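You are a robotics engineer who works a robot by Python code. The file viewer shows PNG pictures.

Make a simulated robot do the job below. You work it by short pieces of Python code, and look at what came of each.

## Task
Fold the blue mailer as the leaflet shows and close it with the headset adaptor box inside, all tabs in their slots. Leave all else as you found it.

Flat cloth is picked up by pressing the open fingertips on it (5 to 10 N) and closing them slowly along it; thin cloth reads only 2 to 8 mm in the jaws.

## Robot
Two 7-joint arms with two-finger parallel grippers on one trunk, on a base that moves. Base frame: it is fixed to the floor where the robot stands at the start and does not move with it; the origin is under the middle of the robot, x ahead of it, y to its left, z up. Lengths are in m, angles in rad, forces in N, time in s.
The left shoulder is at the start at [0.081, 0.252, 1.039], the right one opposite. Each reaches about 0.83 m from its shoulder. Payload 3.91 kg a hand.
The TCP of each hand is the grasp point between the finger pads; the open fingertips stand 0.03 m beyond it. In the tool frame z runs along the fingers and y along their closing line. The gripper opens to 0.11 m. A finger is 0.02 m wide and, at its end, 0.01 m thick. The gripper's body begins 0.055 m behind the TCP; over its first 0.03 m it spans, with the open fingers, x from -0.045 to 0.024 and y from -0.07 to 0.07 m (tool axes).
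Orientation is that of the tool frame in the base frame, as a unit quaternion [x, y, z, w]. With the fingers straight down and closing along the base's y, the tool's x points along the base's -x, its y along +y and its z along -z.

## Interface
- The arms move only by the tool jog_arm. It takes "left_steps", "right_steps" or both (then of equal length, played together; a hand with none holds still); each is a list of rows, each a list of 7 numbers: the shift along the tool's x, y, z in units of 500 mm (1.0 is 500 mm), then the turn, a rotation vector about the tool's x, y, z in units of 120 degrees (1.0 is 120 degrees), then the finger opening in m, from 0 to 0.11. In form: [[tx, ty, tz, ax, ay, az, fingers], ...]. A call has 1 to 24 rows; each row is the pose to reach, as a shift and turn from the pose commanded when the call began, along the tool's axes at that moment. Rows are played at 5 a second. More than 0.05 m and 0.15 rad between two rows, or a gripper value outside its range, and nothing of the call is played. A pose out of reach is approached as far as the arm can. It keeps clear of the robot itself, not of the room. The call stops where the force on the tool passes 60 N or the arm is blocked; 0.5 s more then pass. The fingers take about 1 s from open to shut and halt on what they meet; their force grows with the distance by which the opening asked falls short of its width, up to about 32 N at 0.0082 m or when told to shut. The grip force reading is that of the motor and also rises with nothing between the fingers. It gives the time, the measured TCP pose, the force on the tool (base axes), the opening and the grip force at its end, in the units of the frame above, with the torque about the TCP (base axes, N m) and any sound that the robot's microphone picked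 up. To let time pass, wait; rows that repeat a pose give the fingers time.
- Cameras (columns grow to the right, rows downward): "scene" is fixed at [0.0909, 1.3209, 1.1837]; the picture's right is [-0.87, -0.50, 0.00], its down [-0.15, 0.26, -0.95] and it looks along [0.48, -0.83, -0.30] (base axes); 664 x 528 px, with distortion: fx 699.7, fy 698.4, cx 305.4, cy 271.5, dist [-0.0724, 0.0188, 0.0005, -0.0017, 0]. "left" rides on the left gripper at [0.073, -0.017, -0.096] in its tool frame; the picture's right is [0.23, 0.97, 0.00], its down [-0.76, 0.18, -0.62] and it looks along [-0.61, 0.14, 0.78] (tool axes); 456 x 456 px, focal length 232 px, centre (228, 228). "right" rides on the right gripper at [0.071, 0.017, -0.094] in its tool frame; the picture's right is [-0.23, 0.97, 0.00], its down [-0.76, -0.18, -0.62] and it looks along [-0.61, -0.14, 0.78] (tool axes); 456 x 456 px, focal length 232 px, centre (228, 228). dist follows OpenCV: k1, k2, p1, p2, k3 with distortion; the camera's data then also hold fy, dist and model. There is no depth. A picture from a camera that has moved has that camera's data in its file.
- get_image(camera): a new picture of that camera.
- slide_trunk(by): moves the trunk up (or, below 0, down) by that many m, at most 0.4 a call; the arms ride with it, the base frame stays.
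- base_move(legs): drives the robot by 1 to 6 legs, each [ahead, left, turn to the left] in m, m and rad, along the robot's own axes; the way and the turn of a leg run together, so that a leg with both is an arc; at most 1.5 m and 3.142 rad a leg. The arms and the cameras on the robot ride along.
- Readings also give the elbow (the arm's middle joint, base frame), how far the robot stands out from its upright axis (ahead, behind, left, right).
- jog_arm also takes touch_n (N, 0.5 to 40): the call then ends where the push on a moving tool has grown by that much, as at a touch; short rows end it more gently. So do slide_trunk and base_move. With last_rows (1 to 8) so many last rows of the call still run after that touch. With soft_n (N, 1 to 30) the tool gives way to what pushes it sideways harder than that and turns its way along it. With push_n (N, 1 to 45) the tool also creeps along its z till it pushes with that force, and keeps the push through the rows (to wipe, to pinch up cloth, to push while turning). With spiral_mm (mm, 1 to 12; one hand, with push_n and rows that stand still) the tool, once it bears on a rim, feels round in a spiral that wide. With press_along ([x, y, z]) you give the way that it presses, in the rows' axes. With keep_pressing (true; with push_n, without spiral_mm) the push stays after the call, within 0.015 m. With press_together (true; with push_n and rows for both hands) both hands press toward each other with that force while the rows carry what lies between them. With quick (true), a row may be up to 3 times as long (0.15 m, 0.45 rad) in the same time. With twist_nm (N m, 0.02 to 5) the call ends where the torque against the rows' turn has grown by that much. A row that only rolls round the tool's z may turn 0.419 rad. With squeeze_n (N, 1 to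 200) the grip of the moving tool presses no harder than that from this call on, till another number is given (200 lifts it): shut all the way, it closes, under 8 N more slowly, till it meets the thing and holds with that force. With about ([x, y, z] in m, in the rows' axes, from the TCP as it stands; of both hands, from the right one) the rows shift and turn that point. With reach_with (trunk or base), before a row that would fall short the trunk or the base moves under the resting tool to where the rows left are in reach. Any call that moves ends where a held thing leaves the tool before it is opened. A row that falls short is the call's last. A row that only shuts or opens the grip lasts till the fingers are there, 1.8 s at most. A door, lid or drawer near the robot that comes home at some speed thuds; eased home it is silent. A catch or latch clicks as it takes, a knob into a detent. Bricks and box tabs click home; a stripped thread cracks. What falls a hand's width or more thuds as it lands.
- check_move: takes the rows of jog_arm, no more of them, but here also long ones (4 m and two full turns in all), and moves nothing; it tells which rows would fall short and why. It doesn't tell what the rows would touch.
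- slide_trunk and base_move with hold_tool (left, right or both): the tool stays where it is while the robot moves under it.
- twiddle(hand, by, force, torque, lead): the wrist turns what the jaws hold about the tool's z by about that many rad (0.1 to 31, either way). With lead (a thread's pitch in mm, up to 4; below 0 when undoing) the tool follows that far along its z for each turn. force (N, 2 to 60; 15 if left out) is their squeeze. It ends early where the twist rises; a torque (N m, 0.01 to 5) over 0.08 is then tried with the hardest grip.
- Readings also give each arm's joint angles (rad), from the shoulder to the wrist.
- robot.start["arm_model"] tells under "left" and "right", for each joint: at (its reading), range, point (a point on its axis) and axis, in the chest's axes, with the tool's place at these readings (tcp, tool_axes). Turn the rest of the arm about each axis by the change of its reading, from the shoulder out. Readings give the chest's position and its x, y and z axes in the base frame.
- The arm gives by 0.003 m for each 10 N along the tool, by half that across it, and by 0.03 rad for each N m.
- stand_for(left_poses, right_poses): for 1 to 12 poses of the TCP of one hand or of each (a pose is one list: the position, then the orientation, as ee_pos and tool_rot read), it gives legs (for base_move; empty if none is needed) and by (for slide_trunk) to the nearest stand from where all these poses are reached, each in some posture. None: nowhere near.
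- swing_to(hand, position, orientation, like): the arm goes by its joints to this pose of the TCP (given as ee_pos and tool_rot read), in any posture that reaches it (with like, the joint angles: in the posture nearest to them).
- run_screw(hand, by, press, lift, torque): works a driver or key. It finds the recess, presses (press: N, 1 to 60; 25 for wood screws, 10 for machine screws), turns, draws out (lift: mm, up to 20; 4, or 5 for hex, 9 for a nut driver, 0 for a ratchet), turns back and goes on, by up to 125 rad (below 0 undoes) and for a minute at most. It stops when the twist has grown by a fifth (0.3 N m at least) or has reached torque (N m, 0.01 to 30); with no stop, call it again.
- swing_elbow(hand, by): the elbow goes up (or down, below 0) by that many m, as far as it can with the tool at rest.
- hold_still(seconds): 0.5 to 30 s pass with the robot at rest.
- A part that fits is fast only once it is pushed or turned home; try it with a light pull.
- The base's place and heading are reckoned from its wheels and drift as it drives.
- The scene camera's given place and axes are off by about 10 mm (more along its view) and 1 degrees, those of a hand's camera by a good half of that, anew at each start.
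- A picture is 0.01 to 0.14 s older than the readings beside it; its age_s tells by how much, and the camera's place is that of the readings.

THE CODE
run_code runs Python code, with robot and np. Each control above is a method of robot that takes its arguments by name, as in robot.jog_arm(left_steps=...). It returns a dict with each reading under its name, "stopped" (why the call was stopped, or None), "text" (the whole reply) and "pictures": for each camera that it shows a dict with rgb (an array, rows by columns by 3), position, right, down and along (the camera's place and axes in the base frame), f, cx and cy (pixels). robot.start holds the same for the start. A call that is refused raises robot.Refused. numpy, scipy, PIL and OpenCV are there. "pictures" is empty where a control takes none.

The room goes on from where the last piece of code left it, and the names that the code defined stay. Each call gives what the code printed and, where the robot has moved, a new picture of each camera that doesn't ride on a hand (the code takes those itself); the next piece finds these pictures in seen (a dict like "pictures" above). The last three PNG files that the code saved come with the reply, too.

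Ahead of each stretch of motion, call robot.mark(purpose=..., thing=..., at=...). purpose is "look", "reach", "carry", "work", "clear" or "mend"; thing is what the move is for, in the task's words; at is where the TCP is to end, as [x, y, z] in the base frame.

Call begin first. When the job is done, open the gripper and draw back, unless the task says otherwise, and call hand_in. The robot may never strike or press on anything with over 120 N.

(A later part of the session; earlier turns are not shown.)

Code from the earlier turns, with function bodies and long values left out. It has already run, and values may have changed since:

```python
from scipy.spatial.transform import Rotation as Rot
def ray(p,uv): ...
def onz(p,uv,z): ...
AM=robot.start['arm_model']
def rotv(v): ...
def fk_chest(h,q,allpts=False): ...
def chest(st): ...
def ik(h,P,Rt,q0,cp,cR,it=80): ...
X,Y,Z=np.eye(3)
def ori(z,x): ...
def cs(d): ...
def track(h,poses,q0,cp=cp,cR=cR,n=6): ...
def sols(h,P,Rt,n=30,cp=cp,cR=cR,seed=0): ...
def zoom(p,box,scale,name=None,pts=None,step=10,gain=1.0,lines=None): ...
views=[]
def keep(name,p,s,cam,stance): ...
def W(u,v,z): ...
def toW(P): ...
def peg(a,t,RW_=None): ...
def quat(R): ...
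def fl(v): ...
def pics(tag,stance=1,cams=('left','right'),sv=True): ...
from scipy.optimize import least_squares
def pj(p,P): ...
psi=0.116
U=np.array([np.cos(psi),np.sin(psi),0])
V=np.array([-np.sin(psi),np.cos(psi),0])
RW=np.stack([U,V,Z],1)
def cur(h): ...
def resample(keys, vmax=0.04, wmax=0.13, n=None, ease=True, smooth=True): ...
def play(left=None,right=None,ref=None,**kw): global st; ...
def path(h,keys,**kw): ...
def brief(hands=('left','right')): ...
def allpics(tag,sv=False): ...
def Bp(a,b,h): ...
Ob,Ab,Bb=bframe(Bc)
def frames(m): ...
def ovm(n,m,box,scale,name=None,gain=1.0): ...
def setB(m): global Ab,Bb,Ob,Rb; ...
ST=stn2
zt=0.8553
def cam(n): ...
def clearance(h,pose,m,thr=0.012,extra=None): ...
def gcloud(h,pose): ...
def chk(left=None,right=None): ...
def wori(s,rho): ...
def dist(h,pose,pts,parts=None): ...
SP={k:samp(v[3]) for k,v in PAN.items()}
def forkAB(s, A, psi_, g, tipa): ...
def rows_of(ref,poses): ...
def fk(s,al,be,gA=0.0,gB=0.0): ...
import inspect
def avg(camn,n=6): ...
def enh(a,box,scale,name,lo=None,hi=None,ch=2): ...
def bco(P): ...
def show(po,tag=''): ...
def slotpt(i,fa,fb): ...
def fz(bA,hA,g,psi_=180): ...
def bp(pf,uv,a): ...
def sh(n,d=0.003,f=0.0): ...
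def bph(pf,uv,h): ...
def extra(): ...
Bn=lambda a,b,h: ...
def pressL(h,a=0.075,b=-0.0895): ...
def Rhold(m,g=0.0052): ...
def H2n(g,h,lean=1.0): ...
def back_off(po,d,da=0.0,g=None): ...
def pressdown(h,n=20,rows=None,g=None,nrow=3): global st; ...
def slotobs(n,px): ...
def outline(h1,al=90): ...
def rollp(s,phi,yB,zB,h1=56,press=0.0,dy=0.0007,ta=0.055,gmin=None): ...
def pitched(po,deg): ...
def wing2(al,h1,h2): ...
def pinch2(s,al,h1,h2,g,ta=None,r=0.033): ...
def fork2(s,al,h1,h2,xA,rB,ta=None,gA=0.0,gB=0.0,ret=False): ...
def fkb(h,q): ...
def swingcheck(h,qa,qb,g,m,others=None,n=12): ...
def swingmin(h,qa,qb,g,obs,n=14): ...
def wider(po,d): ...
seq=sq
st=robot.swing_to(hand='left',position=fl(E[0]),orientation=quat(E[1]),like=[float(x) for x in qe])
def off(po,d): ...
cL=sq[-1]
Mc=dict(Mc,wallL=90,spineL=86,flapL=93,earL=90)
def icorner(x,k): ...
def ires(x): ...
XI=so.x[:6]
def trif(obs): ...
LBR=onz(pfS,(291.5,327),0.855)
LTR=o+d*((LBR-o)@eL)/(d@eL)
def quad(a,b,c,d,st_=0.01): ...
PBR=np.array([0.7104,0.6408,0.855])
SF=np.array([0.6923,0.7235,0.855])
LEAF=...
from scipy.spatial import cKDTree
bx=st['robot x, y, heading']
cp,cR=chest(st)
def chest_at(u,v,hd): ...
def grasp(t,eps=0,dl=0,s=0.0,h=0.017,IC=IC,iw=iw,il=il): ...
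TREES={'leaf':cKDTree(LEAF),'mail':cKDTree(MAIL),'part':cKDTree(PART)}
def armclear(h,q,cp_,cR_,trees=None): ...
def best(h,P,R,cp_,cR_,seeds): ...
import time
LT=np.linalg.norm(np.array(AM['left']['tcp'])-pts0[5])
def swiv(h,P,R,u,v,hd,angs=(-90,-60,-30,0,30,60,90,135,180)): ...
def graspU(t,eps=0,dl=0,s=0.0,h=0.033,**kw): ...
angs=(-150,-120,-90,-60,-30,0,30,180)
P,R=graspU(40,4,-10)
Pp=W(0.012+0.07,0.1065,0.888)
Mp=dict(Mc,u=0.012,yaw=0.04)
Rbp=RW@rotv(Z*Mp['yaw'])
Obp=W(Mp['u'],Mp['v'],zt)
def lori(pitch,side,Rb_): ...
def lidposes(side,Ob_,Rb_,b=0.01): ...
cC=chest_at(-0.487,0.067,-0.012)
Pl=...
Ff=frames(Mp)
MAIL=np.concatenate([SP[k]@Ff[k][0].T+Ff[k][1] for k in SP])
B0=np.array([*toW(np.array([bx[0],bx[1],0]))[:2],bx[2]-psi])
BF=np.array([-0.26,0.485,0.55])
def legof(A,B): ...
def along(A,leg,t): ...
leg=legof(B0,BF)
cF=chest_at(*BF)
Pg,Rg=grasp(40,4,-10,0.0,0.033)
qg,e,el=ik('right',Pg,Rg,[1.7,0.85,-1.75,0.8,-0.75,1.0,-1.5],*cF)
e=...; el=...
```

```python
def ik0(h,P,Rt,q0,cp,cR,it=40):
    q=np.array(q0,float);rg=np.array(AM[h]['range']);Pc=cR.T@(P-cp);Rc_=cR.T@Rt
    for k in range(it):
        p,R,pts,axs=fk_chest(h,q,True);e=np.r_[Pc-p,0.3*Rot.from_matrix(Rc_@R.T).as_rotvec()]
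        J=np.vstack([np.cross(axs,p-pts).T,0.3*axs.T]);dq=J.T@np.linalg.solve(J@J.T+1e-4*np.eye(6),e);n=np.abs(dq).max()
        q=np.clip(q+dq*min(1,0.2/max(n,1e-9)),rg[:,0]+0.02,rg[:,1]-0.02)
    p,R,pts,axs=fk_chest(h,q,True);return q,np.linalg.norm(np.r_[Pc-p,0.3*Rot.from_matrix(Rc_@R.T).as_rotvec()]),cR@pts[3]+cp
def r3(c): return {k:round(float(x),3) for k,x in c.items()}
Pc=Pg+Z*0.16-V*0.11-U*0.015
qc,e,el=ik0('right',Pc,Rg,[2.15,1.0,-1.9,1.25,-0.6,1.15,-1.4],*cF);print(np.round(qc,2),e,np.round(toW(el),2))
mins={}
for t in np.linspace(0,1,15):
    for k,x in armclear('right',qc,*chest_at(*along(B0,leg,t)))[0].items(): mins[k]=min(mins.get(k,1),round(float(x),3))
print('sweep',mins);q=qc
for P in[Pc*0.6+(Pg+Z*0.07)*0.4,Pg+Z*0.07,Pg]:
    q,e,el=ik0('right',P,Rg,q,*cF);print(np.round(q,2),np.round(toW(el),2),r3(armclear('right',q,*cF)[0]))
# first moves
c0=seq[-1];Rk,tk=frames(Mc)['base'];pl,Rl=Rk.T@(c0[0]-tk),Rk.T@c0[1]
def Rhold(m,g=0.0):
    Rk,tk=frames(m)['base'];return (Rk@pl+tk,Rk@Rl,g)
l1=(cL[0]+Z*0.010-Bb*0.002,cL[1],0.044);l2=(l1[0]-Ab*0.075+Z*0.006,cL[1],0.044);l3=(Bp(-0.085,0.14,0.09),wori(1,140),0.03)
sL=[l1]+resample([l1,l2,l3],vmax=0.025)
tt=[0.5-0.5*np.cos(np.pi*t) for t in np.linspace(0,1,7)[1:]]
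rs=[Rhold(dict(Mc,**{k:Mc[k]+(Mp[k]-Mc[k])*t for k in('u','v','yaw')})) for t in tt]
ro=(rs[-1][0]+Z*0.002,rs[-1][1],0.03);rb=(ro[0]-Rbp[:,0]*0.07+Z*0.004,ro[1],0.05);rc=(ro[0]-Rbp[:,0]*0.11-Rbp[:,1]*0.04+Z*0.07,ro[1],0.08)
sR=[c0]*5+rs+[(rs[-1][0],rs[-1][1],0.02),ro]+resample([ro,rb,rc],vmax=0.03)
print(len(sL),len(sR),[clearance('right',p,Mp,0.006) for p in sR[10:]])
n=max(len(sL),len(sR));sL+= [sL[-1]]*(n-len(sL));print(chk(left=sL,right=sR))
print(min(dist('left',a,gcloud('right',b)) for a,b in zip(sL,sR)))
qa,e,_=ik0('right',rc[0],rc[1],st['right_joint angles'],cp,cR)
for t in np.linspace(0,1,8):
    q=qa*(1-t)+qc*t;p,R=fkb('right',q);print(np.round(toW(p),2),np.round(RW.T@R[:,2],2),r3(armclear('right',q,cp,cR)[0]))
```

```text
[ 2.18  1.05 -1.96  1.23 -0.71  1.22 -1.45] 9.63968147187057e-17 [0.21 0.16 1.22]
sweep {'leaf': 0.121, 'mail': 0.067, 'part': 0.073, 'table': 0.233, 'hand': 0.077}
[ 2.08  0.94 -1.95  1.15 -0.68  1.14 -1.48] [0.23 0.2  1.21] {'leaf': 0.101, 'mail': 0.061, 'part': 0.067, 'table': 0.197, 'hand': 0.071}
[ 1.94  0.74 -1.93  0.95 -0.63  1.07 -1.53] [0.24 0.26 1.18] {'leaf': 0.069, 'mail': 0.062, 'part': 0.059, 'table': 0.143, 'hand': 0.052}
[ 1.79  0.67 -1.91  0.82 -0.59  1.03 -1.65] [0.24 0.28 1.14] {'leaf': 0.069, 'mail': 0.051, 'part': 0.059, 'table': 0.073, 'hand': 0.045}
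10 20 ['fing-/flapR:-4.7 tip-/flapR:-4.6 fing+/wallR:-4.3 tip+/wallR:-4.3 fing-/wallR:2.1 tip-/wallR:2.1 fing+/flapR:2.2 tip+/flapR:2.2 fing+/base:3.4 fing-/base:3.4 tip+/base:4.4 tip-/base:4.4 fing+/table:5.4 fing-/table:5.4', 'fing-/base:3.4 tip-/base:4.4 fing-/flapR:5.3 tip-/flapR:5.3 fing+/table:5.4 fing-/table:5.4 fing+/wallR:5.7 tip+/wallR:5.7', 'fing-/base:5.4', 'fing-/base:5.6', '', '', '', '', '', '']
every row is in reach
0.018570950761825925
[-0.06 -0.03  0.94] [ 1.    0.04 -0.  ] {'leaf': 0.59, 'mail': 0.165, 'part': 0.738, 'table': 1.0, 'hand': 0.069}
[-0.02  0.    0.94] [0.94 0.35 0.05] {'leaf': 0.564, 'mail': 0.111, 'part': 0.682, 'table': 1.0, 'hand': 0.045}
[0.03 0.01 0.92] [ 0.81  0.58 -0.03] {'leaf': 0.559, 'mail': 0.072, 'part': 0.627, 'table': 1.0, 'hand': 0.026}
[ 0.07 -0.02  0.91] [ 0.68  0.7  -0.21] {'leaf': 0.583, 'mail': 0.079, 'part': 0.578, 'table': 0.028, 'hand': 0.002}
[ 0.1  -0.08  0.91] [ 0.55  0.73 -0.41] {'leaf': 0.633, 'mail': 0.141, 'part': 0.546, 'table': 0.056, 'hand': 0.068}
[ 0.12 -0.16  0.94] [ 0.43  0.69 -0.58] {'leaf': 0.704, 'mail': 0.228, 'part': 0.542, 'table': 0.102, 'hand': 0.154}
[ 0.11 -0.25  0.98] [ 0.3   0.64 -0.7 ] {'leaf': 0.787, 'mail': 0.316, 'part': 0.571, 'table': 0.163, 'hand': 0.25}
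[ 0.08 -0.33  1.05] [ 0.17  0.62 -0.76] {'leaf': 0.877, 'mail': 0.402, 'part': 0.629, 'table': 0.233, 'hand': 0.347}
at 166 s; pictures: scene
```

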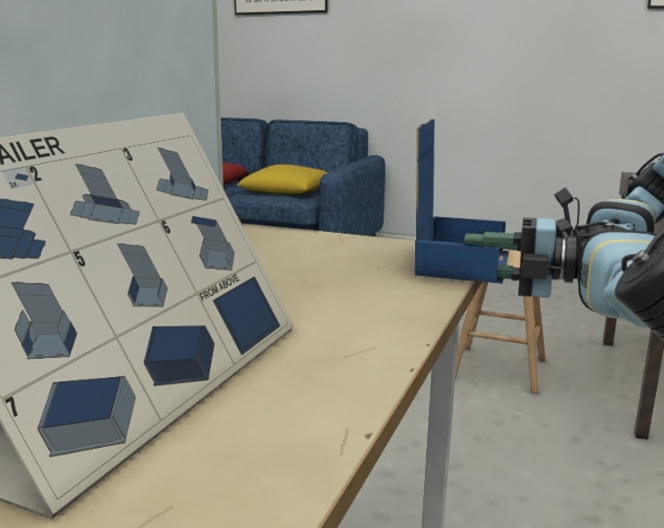

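```python
rc=(ro[0]-Rbp[:,0]*0.10-Rbp[:,1]*0.13+Z*0.11,ro[1],0.08)
sR=[c0]*5+rs+[(rs[-1][0],rs[-1][1],0.02),ro]+resample([ro,rb,rc],vmax=0.035)
print([clearance('right',p,Mp,0.005) for p in sR[12:]])
qa,e,_=ik0('right',rc[0],rc[1],st['right_joint angles'],cp,cR);print(min(armclear('right',qa*(1-t)+qc*t,cp,cR)[0]['hand'] for t in np.linspace(0,1,15)))
robot.mark(purpose='carry',thing='blue mailer, slid fully onto the table',at=fl(rs[-1][0]))
play(left=sL[:11],right=sR[:11],ref={'left':cL,'right':c0});cL=sL[10]
brief();extra()
robot.mark(purpose='clear',thing='right wall of the blue mailer',at=fl(rc[0]))
play(right=sR[11:],ref={'right':sR[10]});seq=sR
Mc=dict(Mp);setB(Mc)
brief(('right',));allpics('56')
ovm('S56',Mc,(360,110,520,310),5,'c.png',gain=1.6)
ovm('R56',Mc,(0,0,456,300),2.4,'a.png',gain=1.4)
ovm('L56',Mc,(0,0,456,300),2.4,'b.png',gain=1.4)
```

```text
['', '', '', '', '', '', '', '', '', '']
0.04226732498083184
t 168.9 stopped None {}
  left W [-0.1325  0.2395  0.948 ] z [ 0.9966  0.0822 -0.0027] F(W) [ 0.1408 -0.5198  0.5   ] T [-0.01, 0.01, -0.02] open 0.0301 grip 0.1 q [ 0.8   0.79 -1.57  2.42 -1.14 -1.69 -2.5 ]
  right W [0.0441 0.0176 0.8717] z [0.9992 0.0411 0.0001] F(W) [-1.6008  0.0859  7.9   ] T [-0.05, 0.19, 0.0] open 0.0088 grip 32.0 q [ 0.96  0.35 -1.39  1.66 -0.96 -1.22 -1.46]
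[]
t 173.3 stopped None {}
  right W [-0.0494 -0.1195  0.9833] z [ 0.9992  0.0397 -0.0026] F(W) [ 0.3096  0.0646 -0.9   ] T [0.02, 0.04, 0.01] open 0.0802 grip 0.0 q [ 0.91  0.89 -1.32  2.39 -0.83 -1.34 -1.61]
at 173 s; pictures: scene, c.png, a.png, b.png
```

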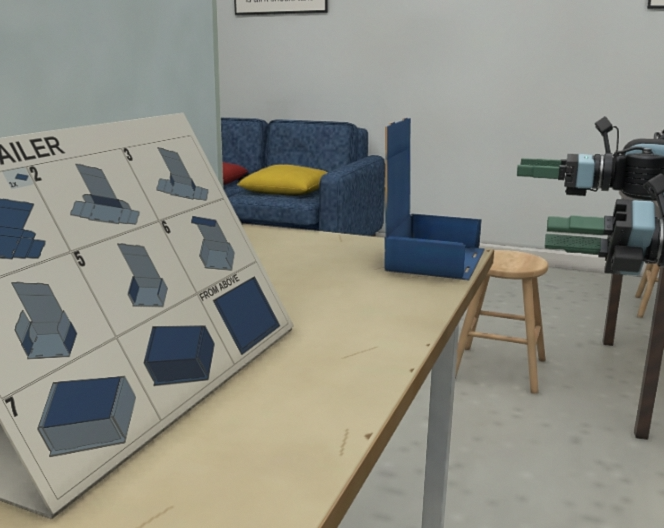

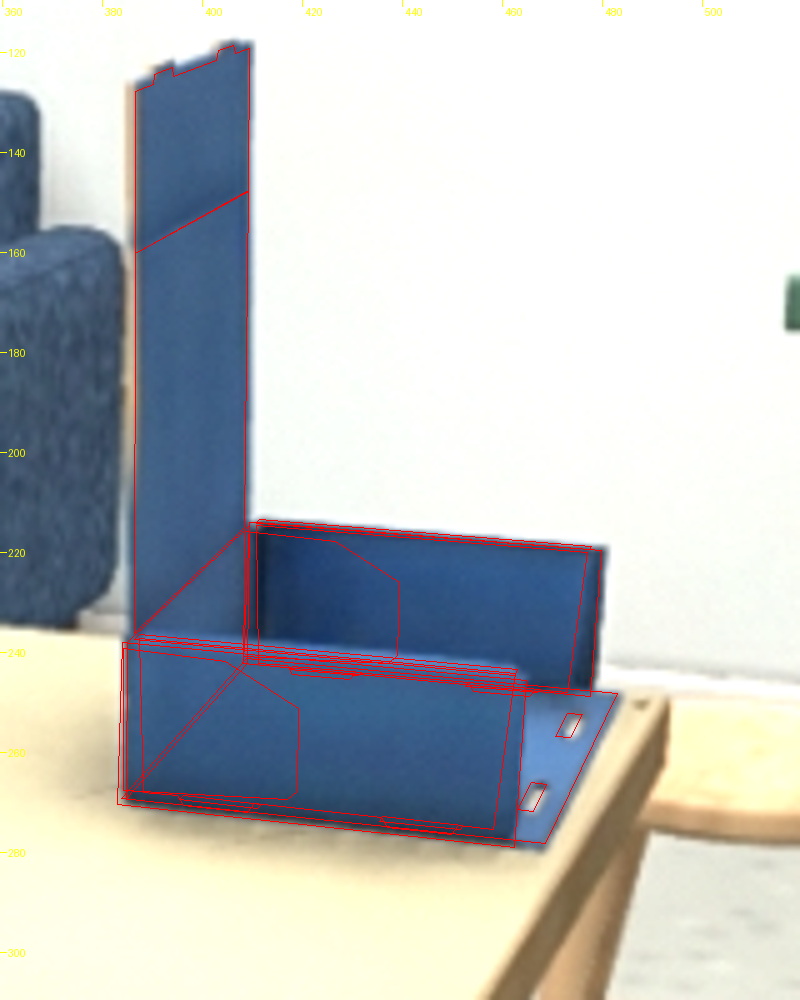

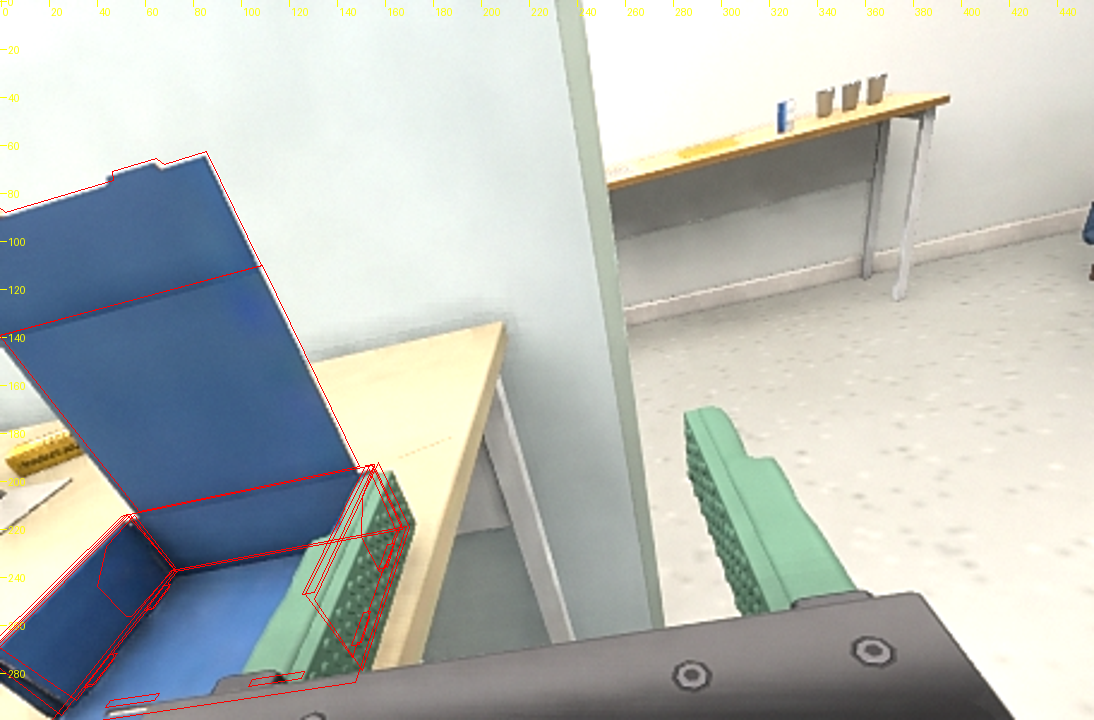

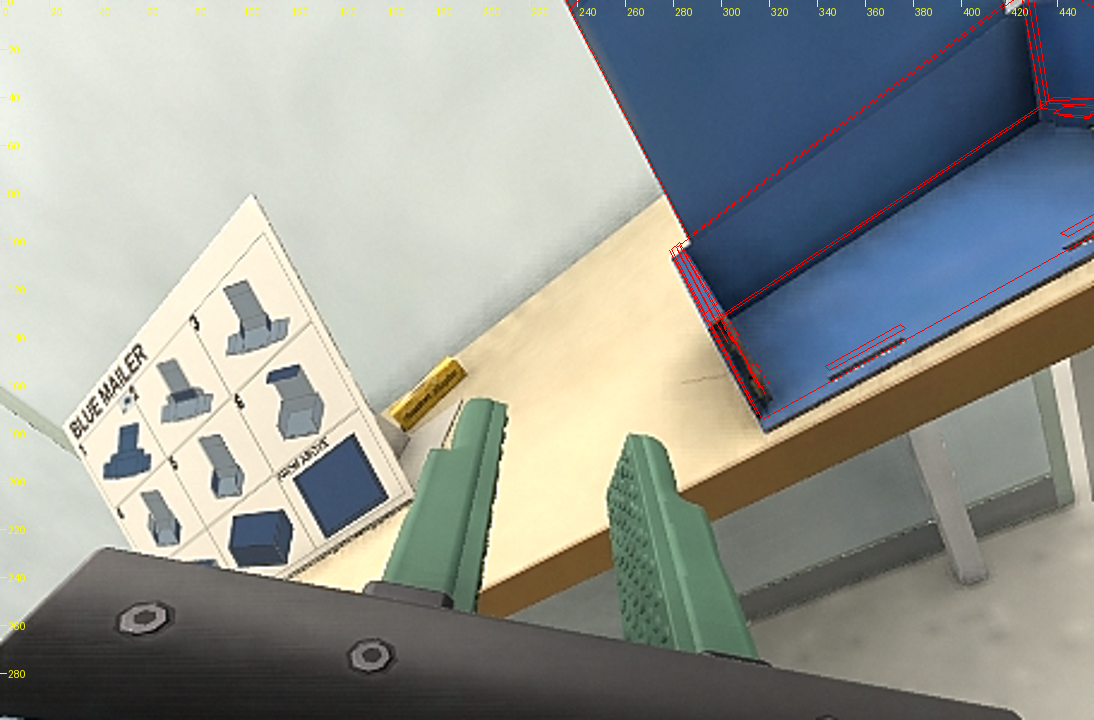

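```python
print('leaflet top corner',pj(cam('L56'),LTR),pj(cam('L56'),LBR))
pc0,Rc0=fkb('right',qc)
print(min(armclear('right',np.array(st['right_joint angles'])*(1-t)+qc*t,cp,cR)[0]['hand'] for t in np.linspace(0,1,15)))
robot.mark(purpose='reach',thing='headset adaptor box',at=fl(Pg))
st=robot.swing_to(hand='right',position=fl(pc0),orientation=quat(Rc0),like=[float(x) for x in qc])
brief(('right',));print(np.round(qc,2),toW(np.array(st['right_elbow'])),st['stands out'])
```

```text
leaflet top corner [[104.761   78.4462]] [[174.1214 204.0566]]
0.044599800504105
t 177.7 stopped None {}
  right W [ 0.0801 -0.3348  1.045 ] z [ 0.1771  0.6181 -0.7659] F(W) [-0.5728  0.2681  0.    ] T [-0.02, 0.05, 0.0] open 0.0802 grip 0.0 q [ 2.09  1.07 -1.83  1.24 -0.79  1.24 -1.41]
[ 2.18  1.05 -1.96  1.23 -0.71  1.22 -1.45] [-0.2616 -0.4639  1.2129] [0.626, 0.28, 0.53, 0.61]
at 178 s; pictures: scene
```

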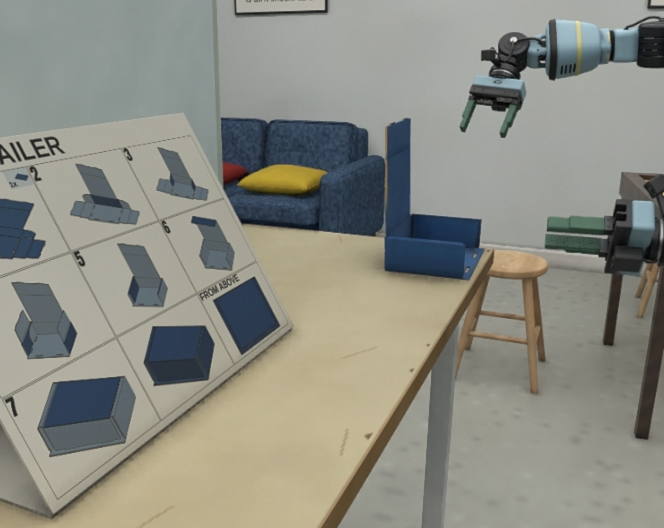

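```python
def sweepcheck(A,leg,hands=('right','left'),n=15):
    for h in hands:
        mins={};q=np.array(st[h+'_joint angles'])
        for t in np.linspace(0,1,n):
            for k,x in armclear(h,q,*chest_at(*along(A,leg,t)))[0].items(): mins[k]=min(mins.get(k,1),round(float(x),3))
        print(h,mins)
def stance():
    b=st['robot x, y, heading'];return np.array([*toW(np.array([b[0],b[1],0]))[:2],b[2]-psi])
sweepcheck(B0,leg)
st=robot.base_move(legs=[[float(x) for x in leg*0.5]])
print(st['stopped'],stance(),'arc',along(B0,leg,0.5));brief();extra()
```

```text
right {'leaf': 0.119, 'mail': 0.057, 'part': 0.075, 'table': 0.23, 'hand': 0.079}
left {'leaf': 0.29, 'mail': 0.209, 'part': 0.699, 'table': 1, 'hand': 0.121}
None [-0.343  0.255  0.26 ] arc [-0.344   0.2598  0.269 ]
t 180.4 stopped None {}
  left W [-0.0539  0.5164  0.9468] z [ 0.9363  0.3511 -0.0048] F(W) [-0.1987  0.0231 -0.2   ] T [0.0, -0.01, -0.01] open 0.0301 grip 0.0 q [ 0.8   0.79 -1.58  2.41 -1.14 -1.69 -2.49]
  right W [0.3087 0.0222 1.0465] z [-0.0027  0.6431 -0.7658] F(W) [-0.2334 -0.2748 -0.5   ] T [0.03, -0.02, 0.01] open 0.0802 grip 0.1 q [ 2.09  1.07 -1.83  1.24 -0.79  1.24 -1.41]
[]
at 180 s; pictures: scene
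```

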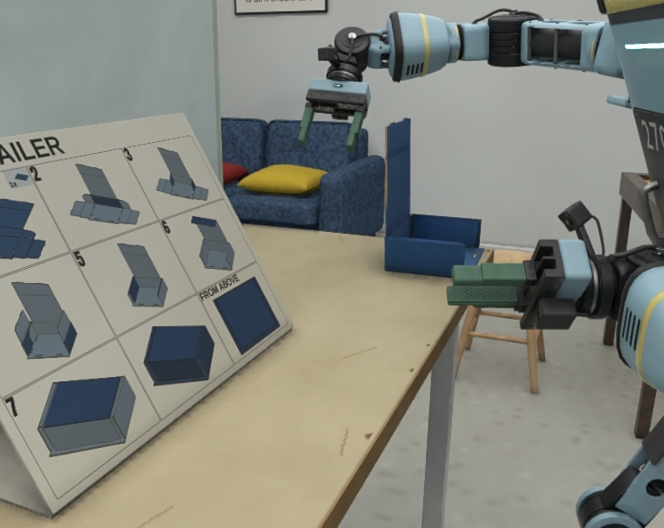

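```python
B1=stance();leg2=legof(B1,BF);print(leg2);sweepcheck(B1,leg2)
st=robot.base_move(legs=[[float(x) for x in leg2]])
print(st['stopped'],stance());brief();extra();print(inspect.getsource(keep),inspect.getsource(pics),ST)
allpics('57')
def ilines(pf,x):
    E_=[('FBL','FBR'),('FTL','FTR'),('BTL','BTR'),('BBL','BBR'),('FTL','BTL'),('FTR','BTR'),('FBL','FTL'),('FBR','FTR'),('BBR','BTR'),('FBR','BBR')]
    return [pj(pf,np.array([icorner(x,a),icorner(x,b)])) for a,b in E_]+[pj(pf,np.array([a,b])) for a,b in[(LBR,PBR),(PBR,SF)]]
pf=cam('R57');zoom(pf,(0,0,456,300),2.4,'a.png',step=20,lines=ilines(pf,XI))
```

```text
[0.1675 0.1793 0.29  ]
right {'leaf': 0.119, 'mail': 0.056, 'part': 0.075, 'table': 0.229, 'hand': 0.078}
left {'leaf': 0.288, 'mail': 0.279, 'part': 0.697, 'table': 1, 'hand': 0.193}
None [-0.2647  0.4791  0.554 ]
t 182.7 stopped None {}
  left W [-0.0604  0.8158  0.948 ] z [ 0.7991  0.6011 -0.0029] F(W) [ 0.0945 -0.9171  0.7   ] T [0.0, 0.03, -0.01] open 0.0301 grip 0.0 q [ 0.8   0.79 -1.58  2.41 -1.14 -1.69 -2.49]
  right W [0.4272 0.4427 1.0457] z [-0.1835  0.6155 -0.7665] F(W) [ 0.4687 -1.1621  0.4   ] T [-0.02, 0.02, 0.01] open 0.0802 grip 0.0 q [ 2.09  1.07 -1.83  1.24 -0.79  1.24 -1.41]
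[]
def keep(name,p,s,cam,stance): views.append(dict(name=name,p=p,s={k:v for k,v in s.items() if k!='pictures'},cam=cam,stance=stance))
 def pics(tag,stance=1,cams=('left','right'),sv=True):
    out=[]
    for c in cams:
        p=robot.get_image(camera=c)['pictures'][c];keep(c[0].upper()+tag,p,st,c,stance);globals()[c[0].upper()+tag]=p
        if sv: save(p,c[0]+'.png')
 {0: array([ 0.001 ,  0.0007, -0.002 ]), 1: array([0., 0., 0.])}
at 183 s; pictures: scene, a.png
```

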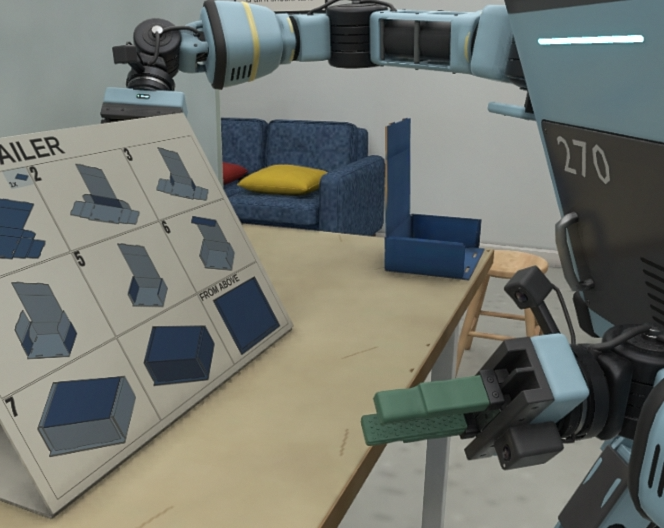

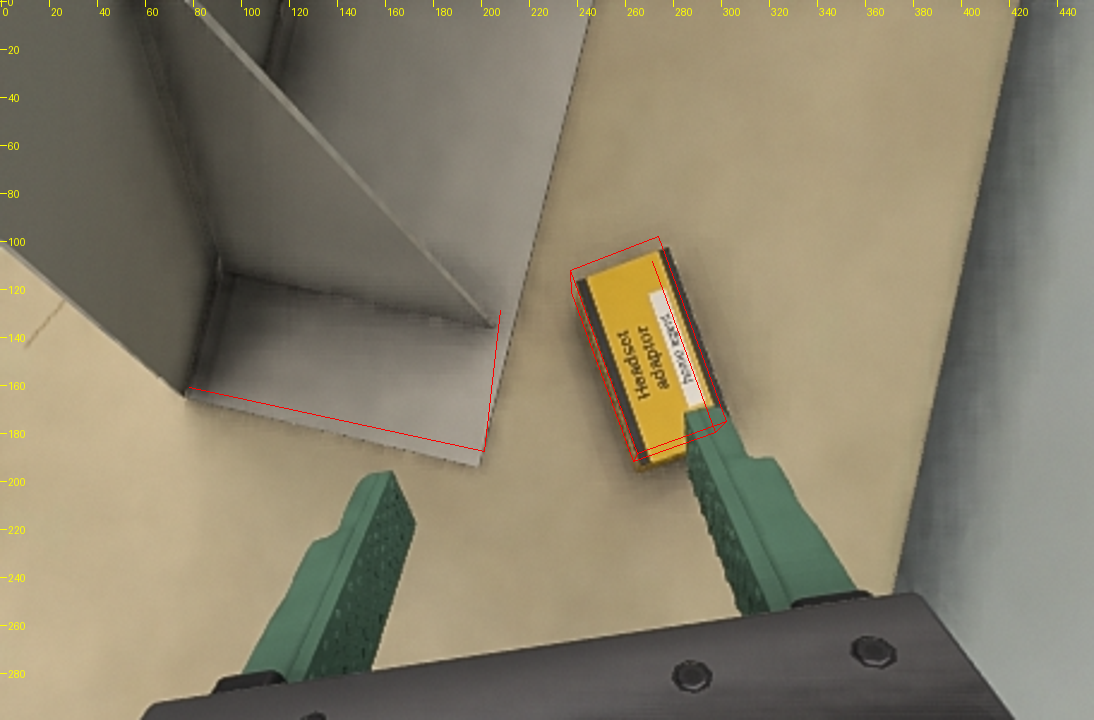

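```python
pf=cam('R57');ob={'FTL':(239.7,116.2),'BTL':(278,102),'FTR':(266.5,194)}
so=least_squares(lambda x:np.concatenate([pj(pf,icorner(np.r_[x,XI[3:]],k))[0]-np.array(uv) for k,uv in ob.items()]),XI[:3]);XI2=np.r_[so.x,XI[3:]];print(XI2-XI,np.round(so.fun,1))
IC2=np.array([XI2[0],XI2[1],0.853]);iw2=np.array([np.cos(XI2[2]),np.sin(XI2[2]),0]);il2=np.array([-iw2[1],iw2[0],0])
cp,cR=chest(st)
Pg,Rg=grasp(40,2,-6,-0.003,0.0335,IC=IC2,iw=iw2,il=il2)
G1=(Pg+Z*0.06-il2*0.02,Rg,0.08)
sR=path('right',[G1],vmax=0.03)
q=np.array(st['right_joint angles'])
for p_ in sR[1::2]+[G1,(Pg,Rg,0.08)]:
    q,e,el=ik0('right',p_[0],p_[1],q,cp,cR);print(np.round(q,2),round(e,4),np.round(toW(el),2),r3(armclear('right',q,cp,cR)[0]))
G=gcloud('right',(Pg,Rg,0.08));print('lowest',G[:,2].min()-0.853,chk(right=sR+[(Pg,Rg,0.08)]))
```

```text
[ 0.0051 -0.0049 -0.0211  0.      0.      0.    ] [ 0.8 -0.1 -0.8  0.8  0.  -0.7]
[ 2.02  0.97 -1.83  1.12 -0.75  1.22 -1.47] 0.0 [0.22 0.18 1.2 ] {'leaf': 0.111, 'mail': 0.054, 'part': 0.066, 'table': 0.203, 'hand': 0.069}
[ 1.91  0.81 -1.82  0.9  -0.7   1.23 -1.56] 0.0 [0.24 0.24 1.18] {'leaf': 0.108, 'mail': 0.05, 'part': 0.047, 'table': 0.163, 'hand': 0.049}
[ 1.83  0.64 -1.8   0.65 -0.67  1.29 -1.66] 0.0 [0.24 0.29 1.16] {'leaf': 0.078, 'mail': 0.061, 'part': 0.032, 'table': 0.133, 'hand': 0.034}
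[ 1.83  0.64 -1.8   0.65 -0.67  1.29 -1.66] 0.0 [0.24 0.29 1.16] {'leaf': 0.078, 'mail': 0.061, 'part': 0.032, 'table': 0.133, 'hand': 0.034}
[ 1.72  0.56 -1.78  0.54 -0.64  1.24 -1.73] 0.0 [0.23 0.31 1.12] {'leaf': 0.061, 'mail': 0.061, 'part': 0.042, 'table': 0.073, 'hand': 0.044}
lowest 0.005043253333587794 every row is in reach
at 183 s; pictures: scene
```

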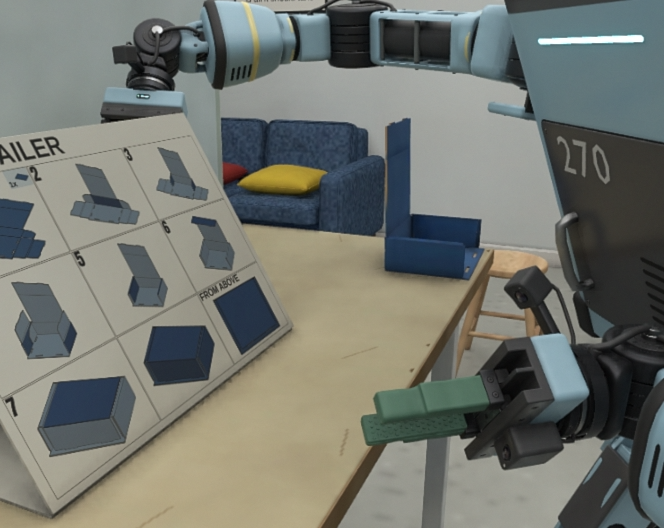

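```python
Pg,Rg=grasp(40,3,-7,-0.002,0.0335,IC=IC2,iw=iw2,il=il2)
G1=(Pg+Z*0.05-V*0.008,Rg,0.08)
sR=path('right',[G1],vmax=0.028)
robot.mark(purpose='reach',thing='headset adaptor box',at=fl(Pg))
play(right=sR);cR_=sR[-1]
brief(('right',));print(toW(np.array(st['right_elbow'])),r3(armclear('right',st['right_joint angles'],*chest(st))[0]));allpics('58')
pf=cam('R58');zoom(pf,(100,40,380,300),3.6,'a.png',step=20,lines=ilines(pf,XI2))
```

```text
t 184.6 stopped None {}
  right W [0.4571 0.5467 0.9357] z [-0.2171  0.6051 -0.766 ] F(W) [-0.1273 -1.0926 -0.7   ] T [-0.03, 0.01, -0.01] open 0.0802 grip 0.0 q [ 1.81  0.68 -1.76  0.77 -0.72  1.19 -1.6 ]
[0.2394 0.2793 1.1536] {'leaf': 0.074, 'mail': 0.053, 'part': 0.045, 'table': 0.124, 'hand': 0.048}
at 185 s; pictures: scene, a.png
```

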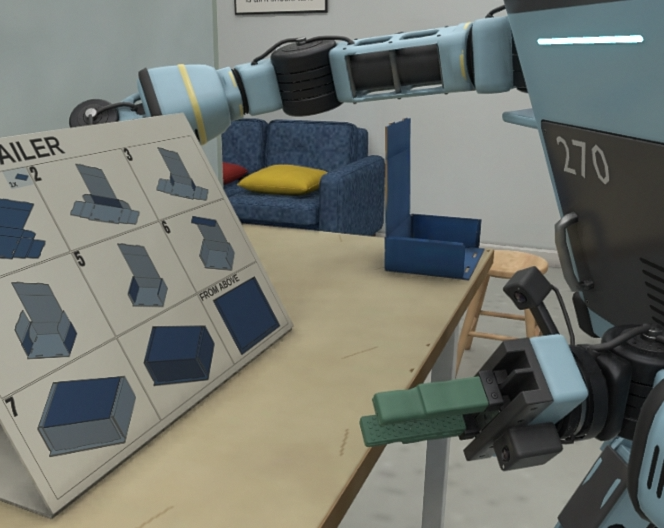

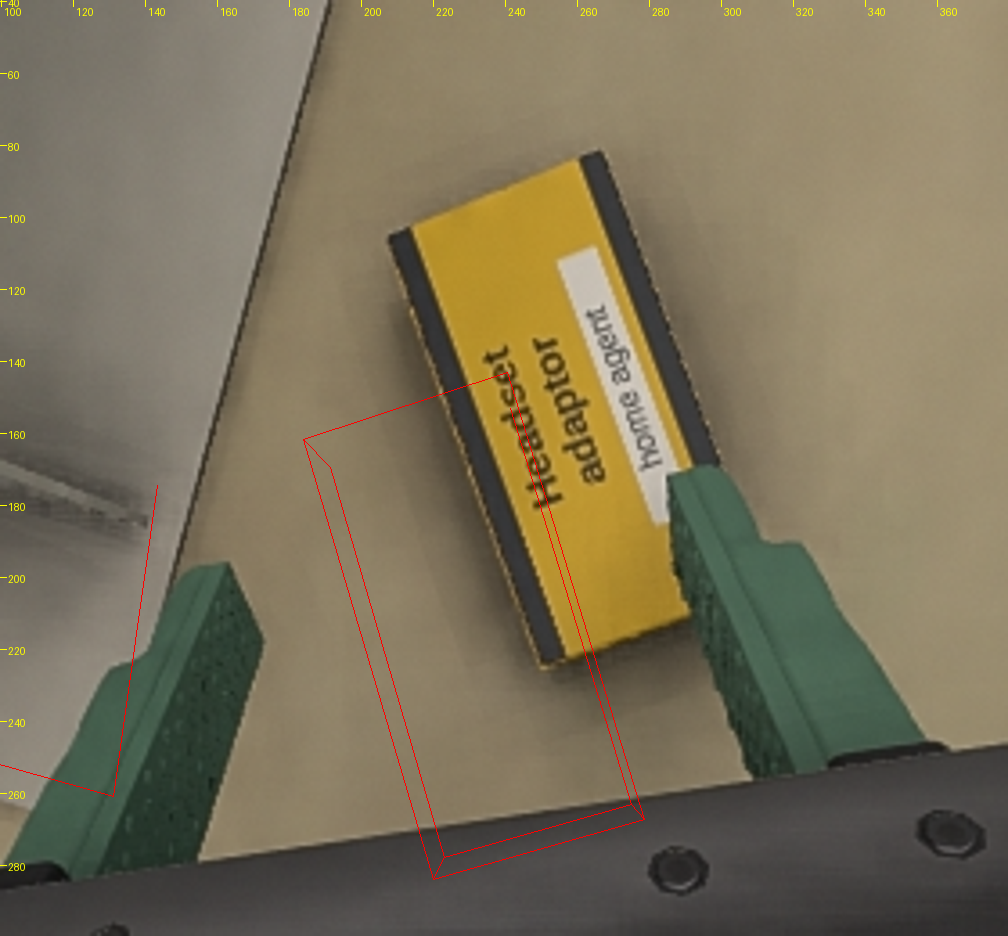

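```python
print(R58.get('age_s'),R57.get('age_s'),R58['position'],cam('R58')['position'],[v for v in views if v['name']=='R58'][-1]['s']['right_ee_pos'])
allpics('59');print(np.abs(R59['rgb'].astype(int)-R58['rgb']).mean())
pf=cam('R59');zoom(pf,(0,0,456,330),2.4,'a.png',step=20,lines=ilines(pf,XI2))
zoom(L59,(0,0,456,330),2.4,'b.png',step=20,lines=ilines(cam('L59'),XI2))
for k,uv in{'FTL':(207,104.5),'BTL':(267,81),'FTR':(249.5,224)}.items(): print(k,onz(cam('R58'),uv,0.878),icorner(XI2,k))
```

```text
0.029 0.024 [0.8022 0.7086 1.0535] [0.807  0.7067 1.0721] [0.7913, 0.7099, 0.9357]
7.215606404534729
FTL [0.7367 0.7959 0.878 ] [0.7348 0.7437 0.8782]
BTL [0.7781 0.8297 0.878 ] [0.7751 0.774  0.8782]
FTR [0.8056 0.7128 0.878 ] [0.7997 0.6574 0.8782]
at 185 s; pictures: a.png, b.png
```

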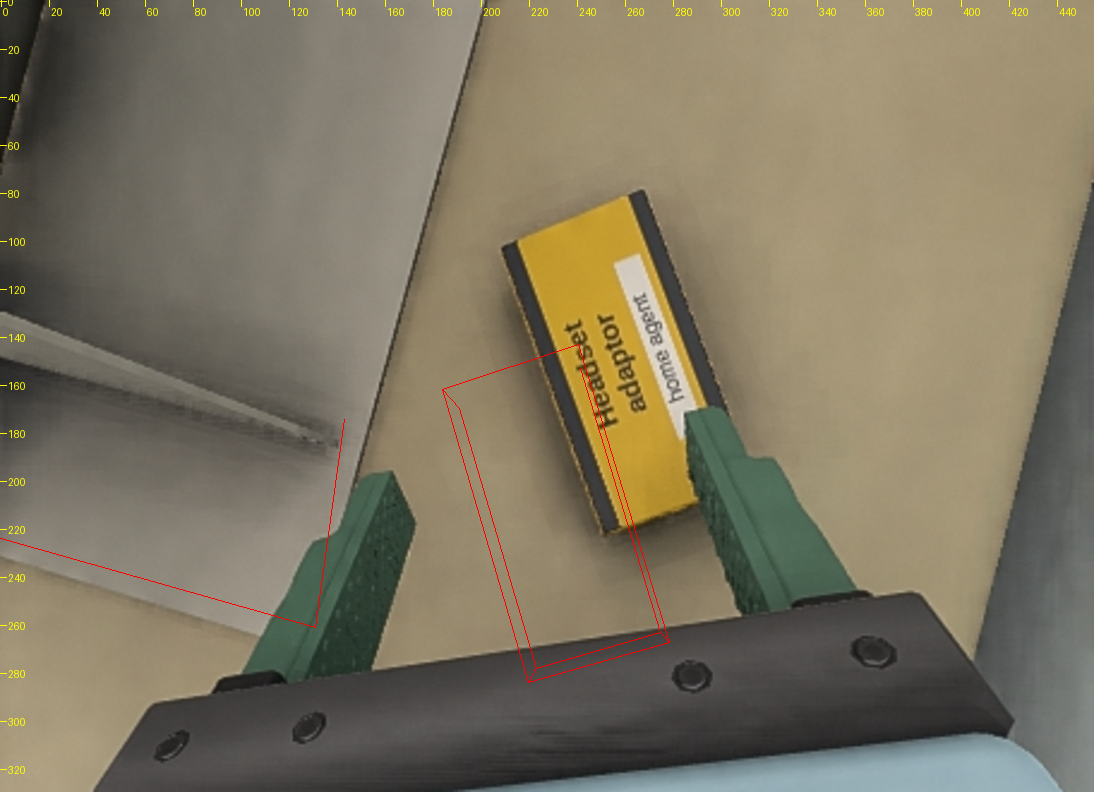

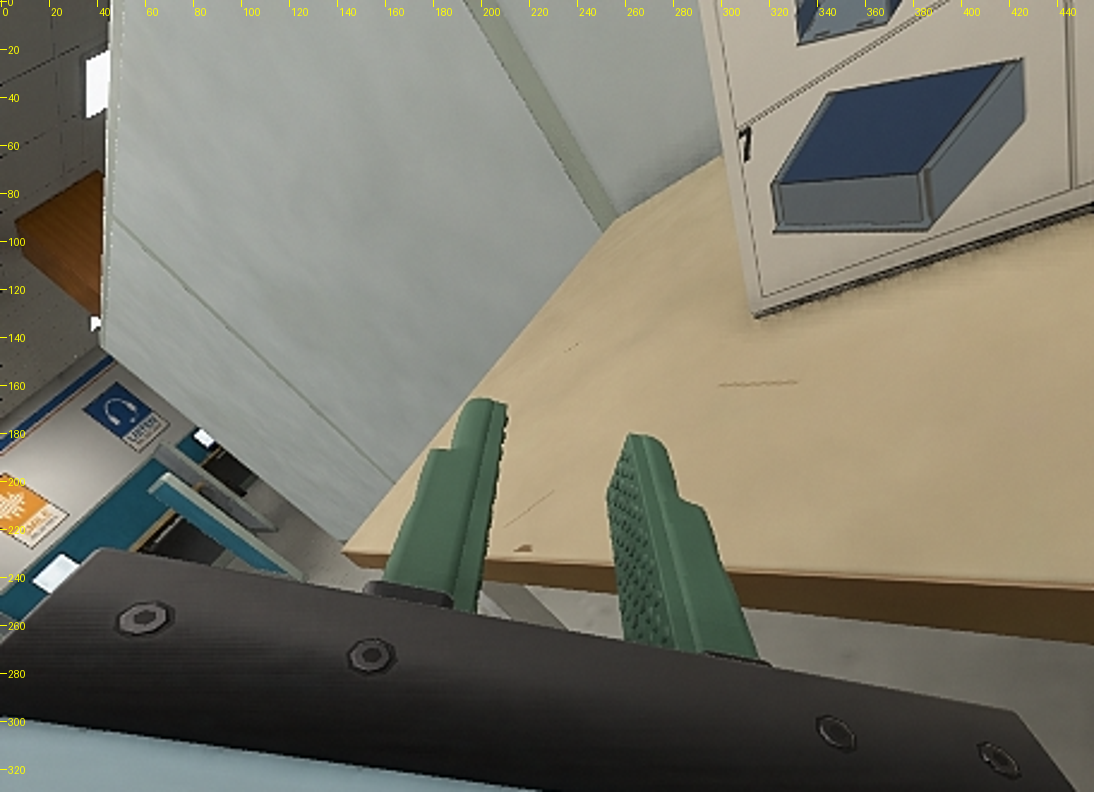

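```python
def ymask(a):
    a=a.astype(int);return (a[...,0]>a[...,2]+85)&(a[...,1]>a[...,2]+55)
def ycent(p): m=ymask(p['rgb']);v,u=np.nonzero(m);return round(u.mean(),2),round(v.mean(),2),len(u)
print(ycent(R58),ycent(R59))
for i in range(4):
    r=robot.get_image(camera='right');print(r.get('time_s'),ycent(r['pictures']['right']));time.sleep(0.4)
allpics('60');zoom(R60,(190,60,330,240),5.5,'a.png')
```

```text
(np.float64(253.73), np.float64(150.86), 4702) (np.float64(254.73), np.float64(147.94), 4804)
None (np.float64(254.69), np.float64(147.9), 4672)
None (np.float64(254.72), np.float64(147.92), 4765)
None (np.float64(254.74), np.float64(147.95), 4827)
None (np.float64(254.69), np.float64(147.89), 4700)
at 185 s; pictures: a.png
```

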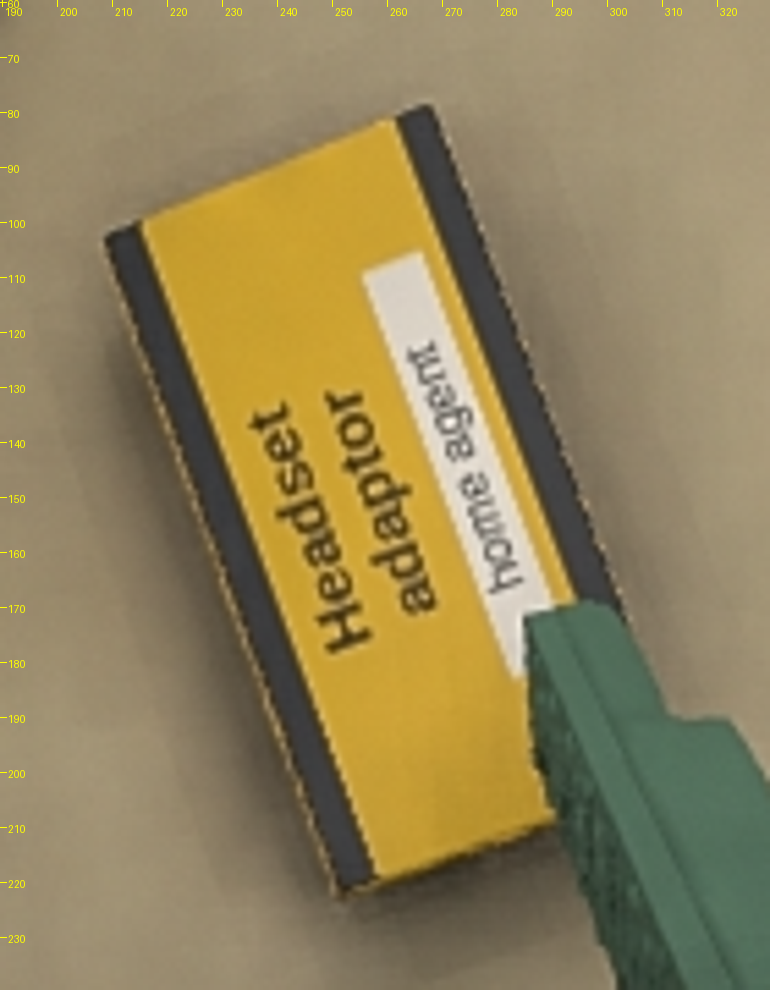

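```python
pf=cam('R60');ob={'FTL':(208.3,102.7),'BTL':(267.8,78.3),'FTR':(250.5,222)}
so=least_squares(lambda x:np.concatenate([pj(pf,icorner(np.r_[x[:3],x[3],x[4],XI[5]],k))[0]-np.array(uv) for k,uv in ob.items()]),XI[:5]);XI3=np.r_[so.x,XI[5]];print(XI3,np.round(so.fun,1),toW(np.r_[XI3[:2],0]))
IC3=np.array([XI3[0],XI3[1],0.853]);iw3=np.array([np.cos(XI3[2]),np.sin(XI3[2]),0]);il3=np.array([-iw3[1],iw3[0],0])
# shift the stand by the offset seen at the plate
print('strut foot seen',onz(pf,(139,185),0.855),SF)
for t,ep,dl,s in[(40,3,-7,-0.005),(40,4,-10,-0.012),(40,4,-10,-0.02),(44,4,-10,-0.012),(36,4,-10,-0.02),(40,6,-14,-0.012)]:
    P,R=grasp(t,ep,dl,s,0.0335,IC=IC3,iw=iw3,il=il3);q,e,el=ik0('right',P,R,st['right_joint angles'],cp,cR)
    print((t,ep,dl,s),np.round(q,2),round(e,4),np.round(toW(el),2),r3(armclear('right',q,cp,cR)[0]),chk(right=[(P,R,0.08)])[:60])
```

```text
[0.792  0.7733 0.6927 0.1078 0.0533 0.0252] [-0.2 -0.2  0.1  0.2  0.1 -0. ] [0.4652 0.6096 0.    ]
strut foot seen [0.6919 0.7124 0.855 ] [0.6923 0.7235 0.855 ]
(40, 3, -7, -0.005) [ 1.71  0.4  -1.73  0.37 -0.68  1.25 -1.75] 0.0171 [0.22 0.37 1.12] {'leaf': 0.013, 'mail': 0.094, 'part': 0.047, 'table': 0.077, 'hand': 0.049} right hand would fall short: row 1 (row 1: the arm is stretc
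(40, 4, -10, -0.012) [ 1.69  0.38 -1.72  0.3  -0.67  1.26 -1.75] 0.0106 [0.22 0.37 1.11] {'leaf': 0.013, 'mail': 0.097, 'part': 0.044, 'table': 0.075, 'hand': 0.047} right hand would fall short: row 1 (row 1: the arm is stretc
(40, 4, -10, -0.02) [ 1.7   0.4  -1.72  0.33 -0.67  1.25 -1.75] 0.0129 [0.22 0.37 1.11] {'leaf': 0.021, 'mail': 0.092, 'part': 0.042, 'table': 0.075, 'hand': 0.046} right hand would fall short: row 1 (row 1: the arm is stretc
(44, 4, -10, -0.012) [ 1.68  0.42 -1.69  0.35 -0.63  1.25 -1.77] 0.0145 [0.22 0.36 1.11] {'leaf': 0.025, 'mail': 0.088, 'part': 0.044, 'table': 0.071, 'hand': 0.047} right hand would fall short: row 1 (row 1: the arm is stretc
(36, 4, -10, -0.02) [ 1.71  0.37 -1.75  0.28 -0.71  1.26 -1.73] 0.0091 [0.22 0.38 1.12] {'leaf': 0.009, 'mail': 0.101, 'part': 0.043, 'table': 0.08, 'hand': 0.045} right hand would fall short: row 1 (row 1: the arm is stretc
(40, 6, -14, -0.012) [ 1.7   0.41 -1.72  0.37 -0.68  1.16 -1.7 ] 0.0 [0.22 0.36 1.11] {'leaf': 0.019, 'mail': 0.09, 'part': 0.046, 'table': 0.073, 'hand': 0.052} every row is in reach
at 185 s; pictures: scene
```

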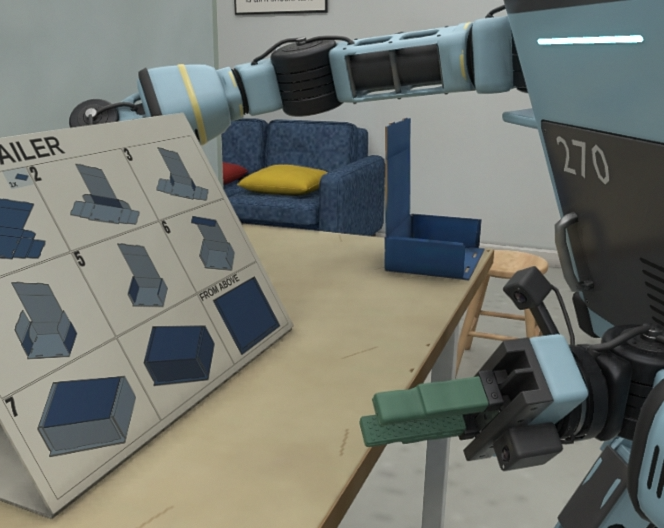

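```python
TREES['leaf']=cKDTree(LEAF+np.array([0,-0.009,0]));TREES['mail']=cKDTree(MAIL+np.array([0,-0.005,0]))
pfS=cam('S60')
for nm,uv in[('handle',(557,245)),('chest low',(580,325)),('knee',(548,525))]:
    o,d=ray(pfS,uv)
    for vv in(0.45,0.6): P=o+d*(vv-toW(o)[1])/(d@V);print(nm,np.round(toW(P),3),end=' ')
    print()
Bn_=stance();pR,RR,_=cur('right')
for du,dv in[(0.03,0),(0.04,0),(0.045,0.01),(0.04,-0.01)]:
    cN=chest_at(Bn_[0]+du,Bn_[1]+dv,Bn_[2]);qh,e,el=ik0('right',pR,RR,st['right_joint angles'],*cN);print((du,dv),'hold',np.round(qh,2),r3(armclear('right',qh,*cN)[0]))
    for g in[(40,4,-10,-0.012),(42,4,-10,-0.016)]:
        P,R=grasp(*g,0.0335,IC=IC3,iw=iw3,il=il3);q,e,el=ik0('right',P,R,qh,*cN);print('   ',g,np.round(q,2),round(e,4),np.round(toW(el),2),r3(armclear('right',q,*cN)[0]))
```

```text
handle [-0.125  0.45   0.985] handle [-0.131  0.6    1.023] 
chest low [-0.16   0.45   0.895] chest low [-0.159  0.6    0.95 ] 
knee [-0.155  0.45   0.623] knee [-0.155  0.6    0.729] 
(0.03, 0) hold [ 1.85  0.79 -1.79  1.03 -0.76  1.08 -1.49] {'leaf': 0.083, 'mail': 0.047, 'part': 0.045, 'table': 0.123, 'hand': 0.047}
    (40, 4, -10, -0.012) [ 1.73  0.55 -1.76  0.69 -0.71  1.09 -1.61] 0.0 [0.27 0.32 1.12] {'leaf': 0.042, 'mail': 0.07, 'part': 0.033, 'table': 0.073, 'hand': 0.036}
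    (42, 4, -10, -0.016) [ 1.71  0.55 -1.73  0.65 -0.68  1.12 -1.65] 0.0 [0.26 0.32 1.12] {'leaf': 0.046, 'mail': 0.069, 'part': 0.029, 'table': 0.07, 'hand': 0.032}
(0.04, 0) hold [ 1.86  0.82 -1.8   1.1  -0.77  1.05 -1.46] {'leaf': 0.087, 'mail': 0.046, 'part': 0.045, 'table': 0.123, 'hand': 0.047}
    (40, 4, -10, -0.012) [ 1.74  0.6  -1.77  0.8  -0.73  1.04 -1.57] 0.0 [0.28 0.31 1.13] {'leaf': 0.05, 'mail': 0.064, 'part': 0.033, 'table': 0.073, 'hand': 0.036}
    (42, 4, -10, -0.016) [ 1.72  0.6  -1.74  0.77 -0.7   1.07 -1.61] 0.0 [0.28 0.3  1.12] {'leaf': 0.056, 'mail': 0.062, 'part': 0.029, 'table': 0.07, 'hand': 0.032}
(0.045, 0.01) hold [ 1.86  0.86 -1.81  1.15 -0.78  1.04 -1.45] {'leaf': 0.088, 'mail': 0.048, 'part': 0.045, 'table': 0.123, 'hand': 0.047}
    (40, 4, -10, -0.012) [ 1.75  0.64 -1.78  0.87 -0.73  1.02 -1.55] 0.0 [0.28 0.3  1.13] {'leaf': 0.054, 'mail': 0.065, 'part': 0.033, 'table': 0.073, 'hand': 0.036}
    (42, 4, -10, -0.016) [ 1.73  0.65 -1.75  0.84 -0.7   1.04 -1.6 ] 0.0 [0.28 0.3  1.13] {'leaf': 0.059, 'mail': 0.063, 'part': 0.029, 'table': 0.07, 'hand': 0.032}
(0.04, -0.01) hold [ 1.86  0.79 -1.8   1.08 -0.77  1.05 -1.45] {'leaf': 0.088, 'mail': 0.043, 'part': 0.045, 'table': 0.123, 'hand': 0.047}
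    (40, 4, -10, -0.012) [ 1.74  0.56 -1.76  0.76 -0.73  1.05 -1.57] 0.0 [0.28 0.31 1.13] {'leaf': 0.05, 'mail': 0.06, 'part': 0.033, 'table': 0.073, 'hand': 0.036}
    (42, 4, -10, -0.016) [ 1.72  0.56 -1.74  0.73 -0.7   1.07 -1.61] 0.0 [0.28 0.31 1.12] {'leaf': 0.056, 'mail': 0.058, 'part': 0.029, 'table': 0.07, 'hand': 0.032}
at 185 s; pictures: none, as the robot has not moved
```

```python
Pg,Rg=grasp(40,4,-9,-0.012,0.0345,IC=IC3,iw=iw3,il=il3)
robot.mark(purpose='mend',thing='headset adaptor box, which slid further left',at=fl(Pg))
lg=legof(Bn_,Bn_+np.array([0.04,0.003,0]))
st=robot.base_move(legs=[[float(x) for x in lg]],hold_tool='right')
print(st['stopped'],stance());brief(('right',));cp,cR=chest(st);print(toW(np.array(st['right_elbow'])),r3(armclear('right',st['right_joint angles'],cp,cR)[0]))
allpics('61');pf=cam('R61');zoom(pf,(100,40,380,300),3.6,'a.png',step=20,lines=ilines(pf,XI3))
q,e,el=ik0('right',Pg,Rg,st['right_joint angles'],cp,cR);print(np.round(q,2),e,r3(armclear('right',q,cp,cR)[0]))
```

```text
None [-0.2235  0.4859  0.554 ]
t 186.3 stopped None {}
  right W [0.4572 0.5466 0.9374] z [-0.216   0.6064 -0.7653] F(W) [-0.4966  0.0579  0.1   ] T [-0.02, -0.01, 0.01] open 0.0802 grip 0.1 q [ 1.86  0.82 -1.83  1.09 -0.74  1.04 -1.48]
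[0.2773 0.237  1.1672] {'leaf': 0.086, 'mail': 0.051, 'part': 0.046, 'table': 0.124, 'hand': 0.048}
[ 1.74  0.58 -1.79  0.75 -0.69  1.07 -1.61] 2.0929343843422676e-16 {'leaf': 0.046, 'mail': 0.07, 'part': 0.031, 'table': 0.074, 'hand': 0.033}
at 186 s; pictures: scene, a.png
```

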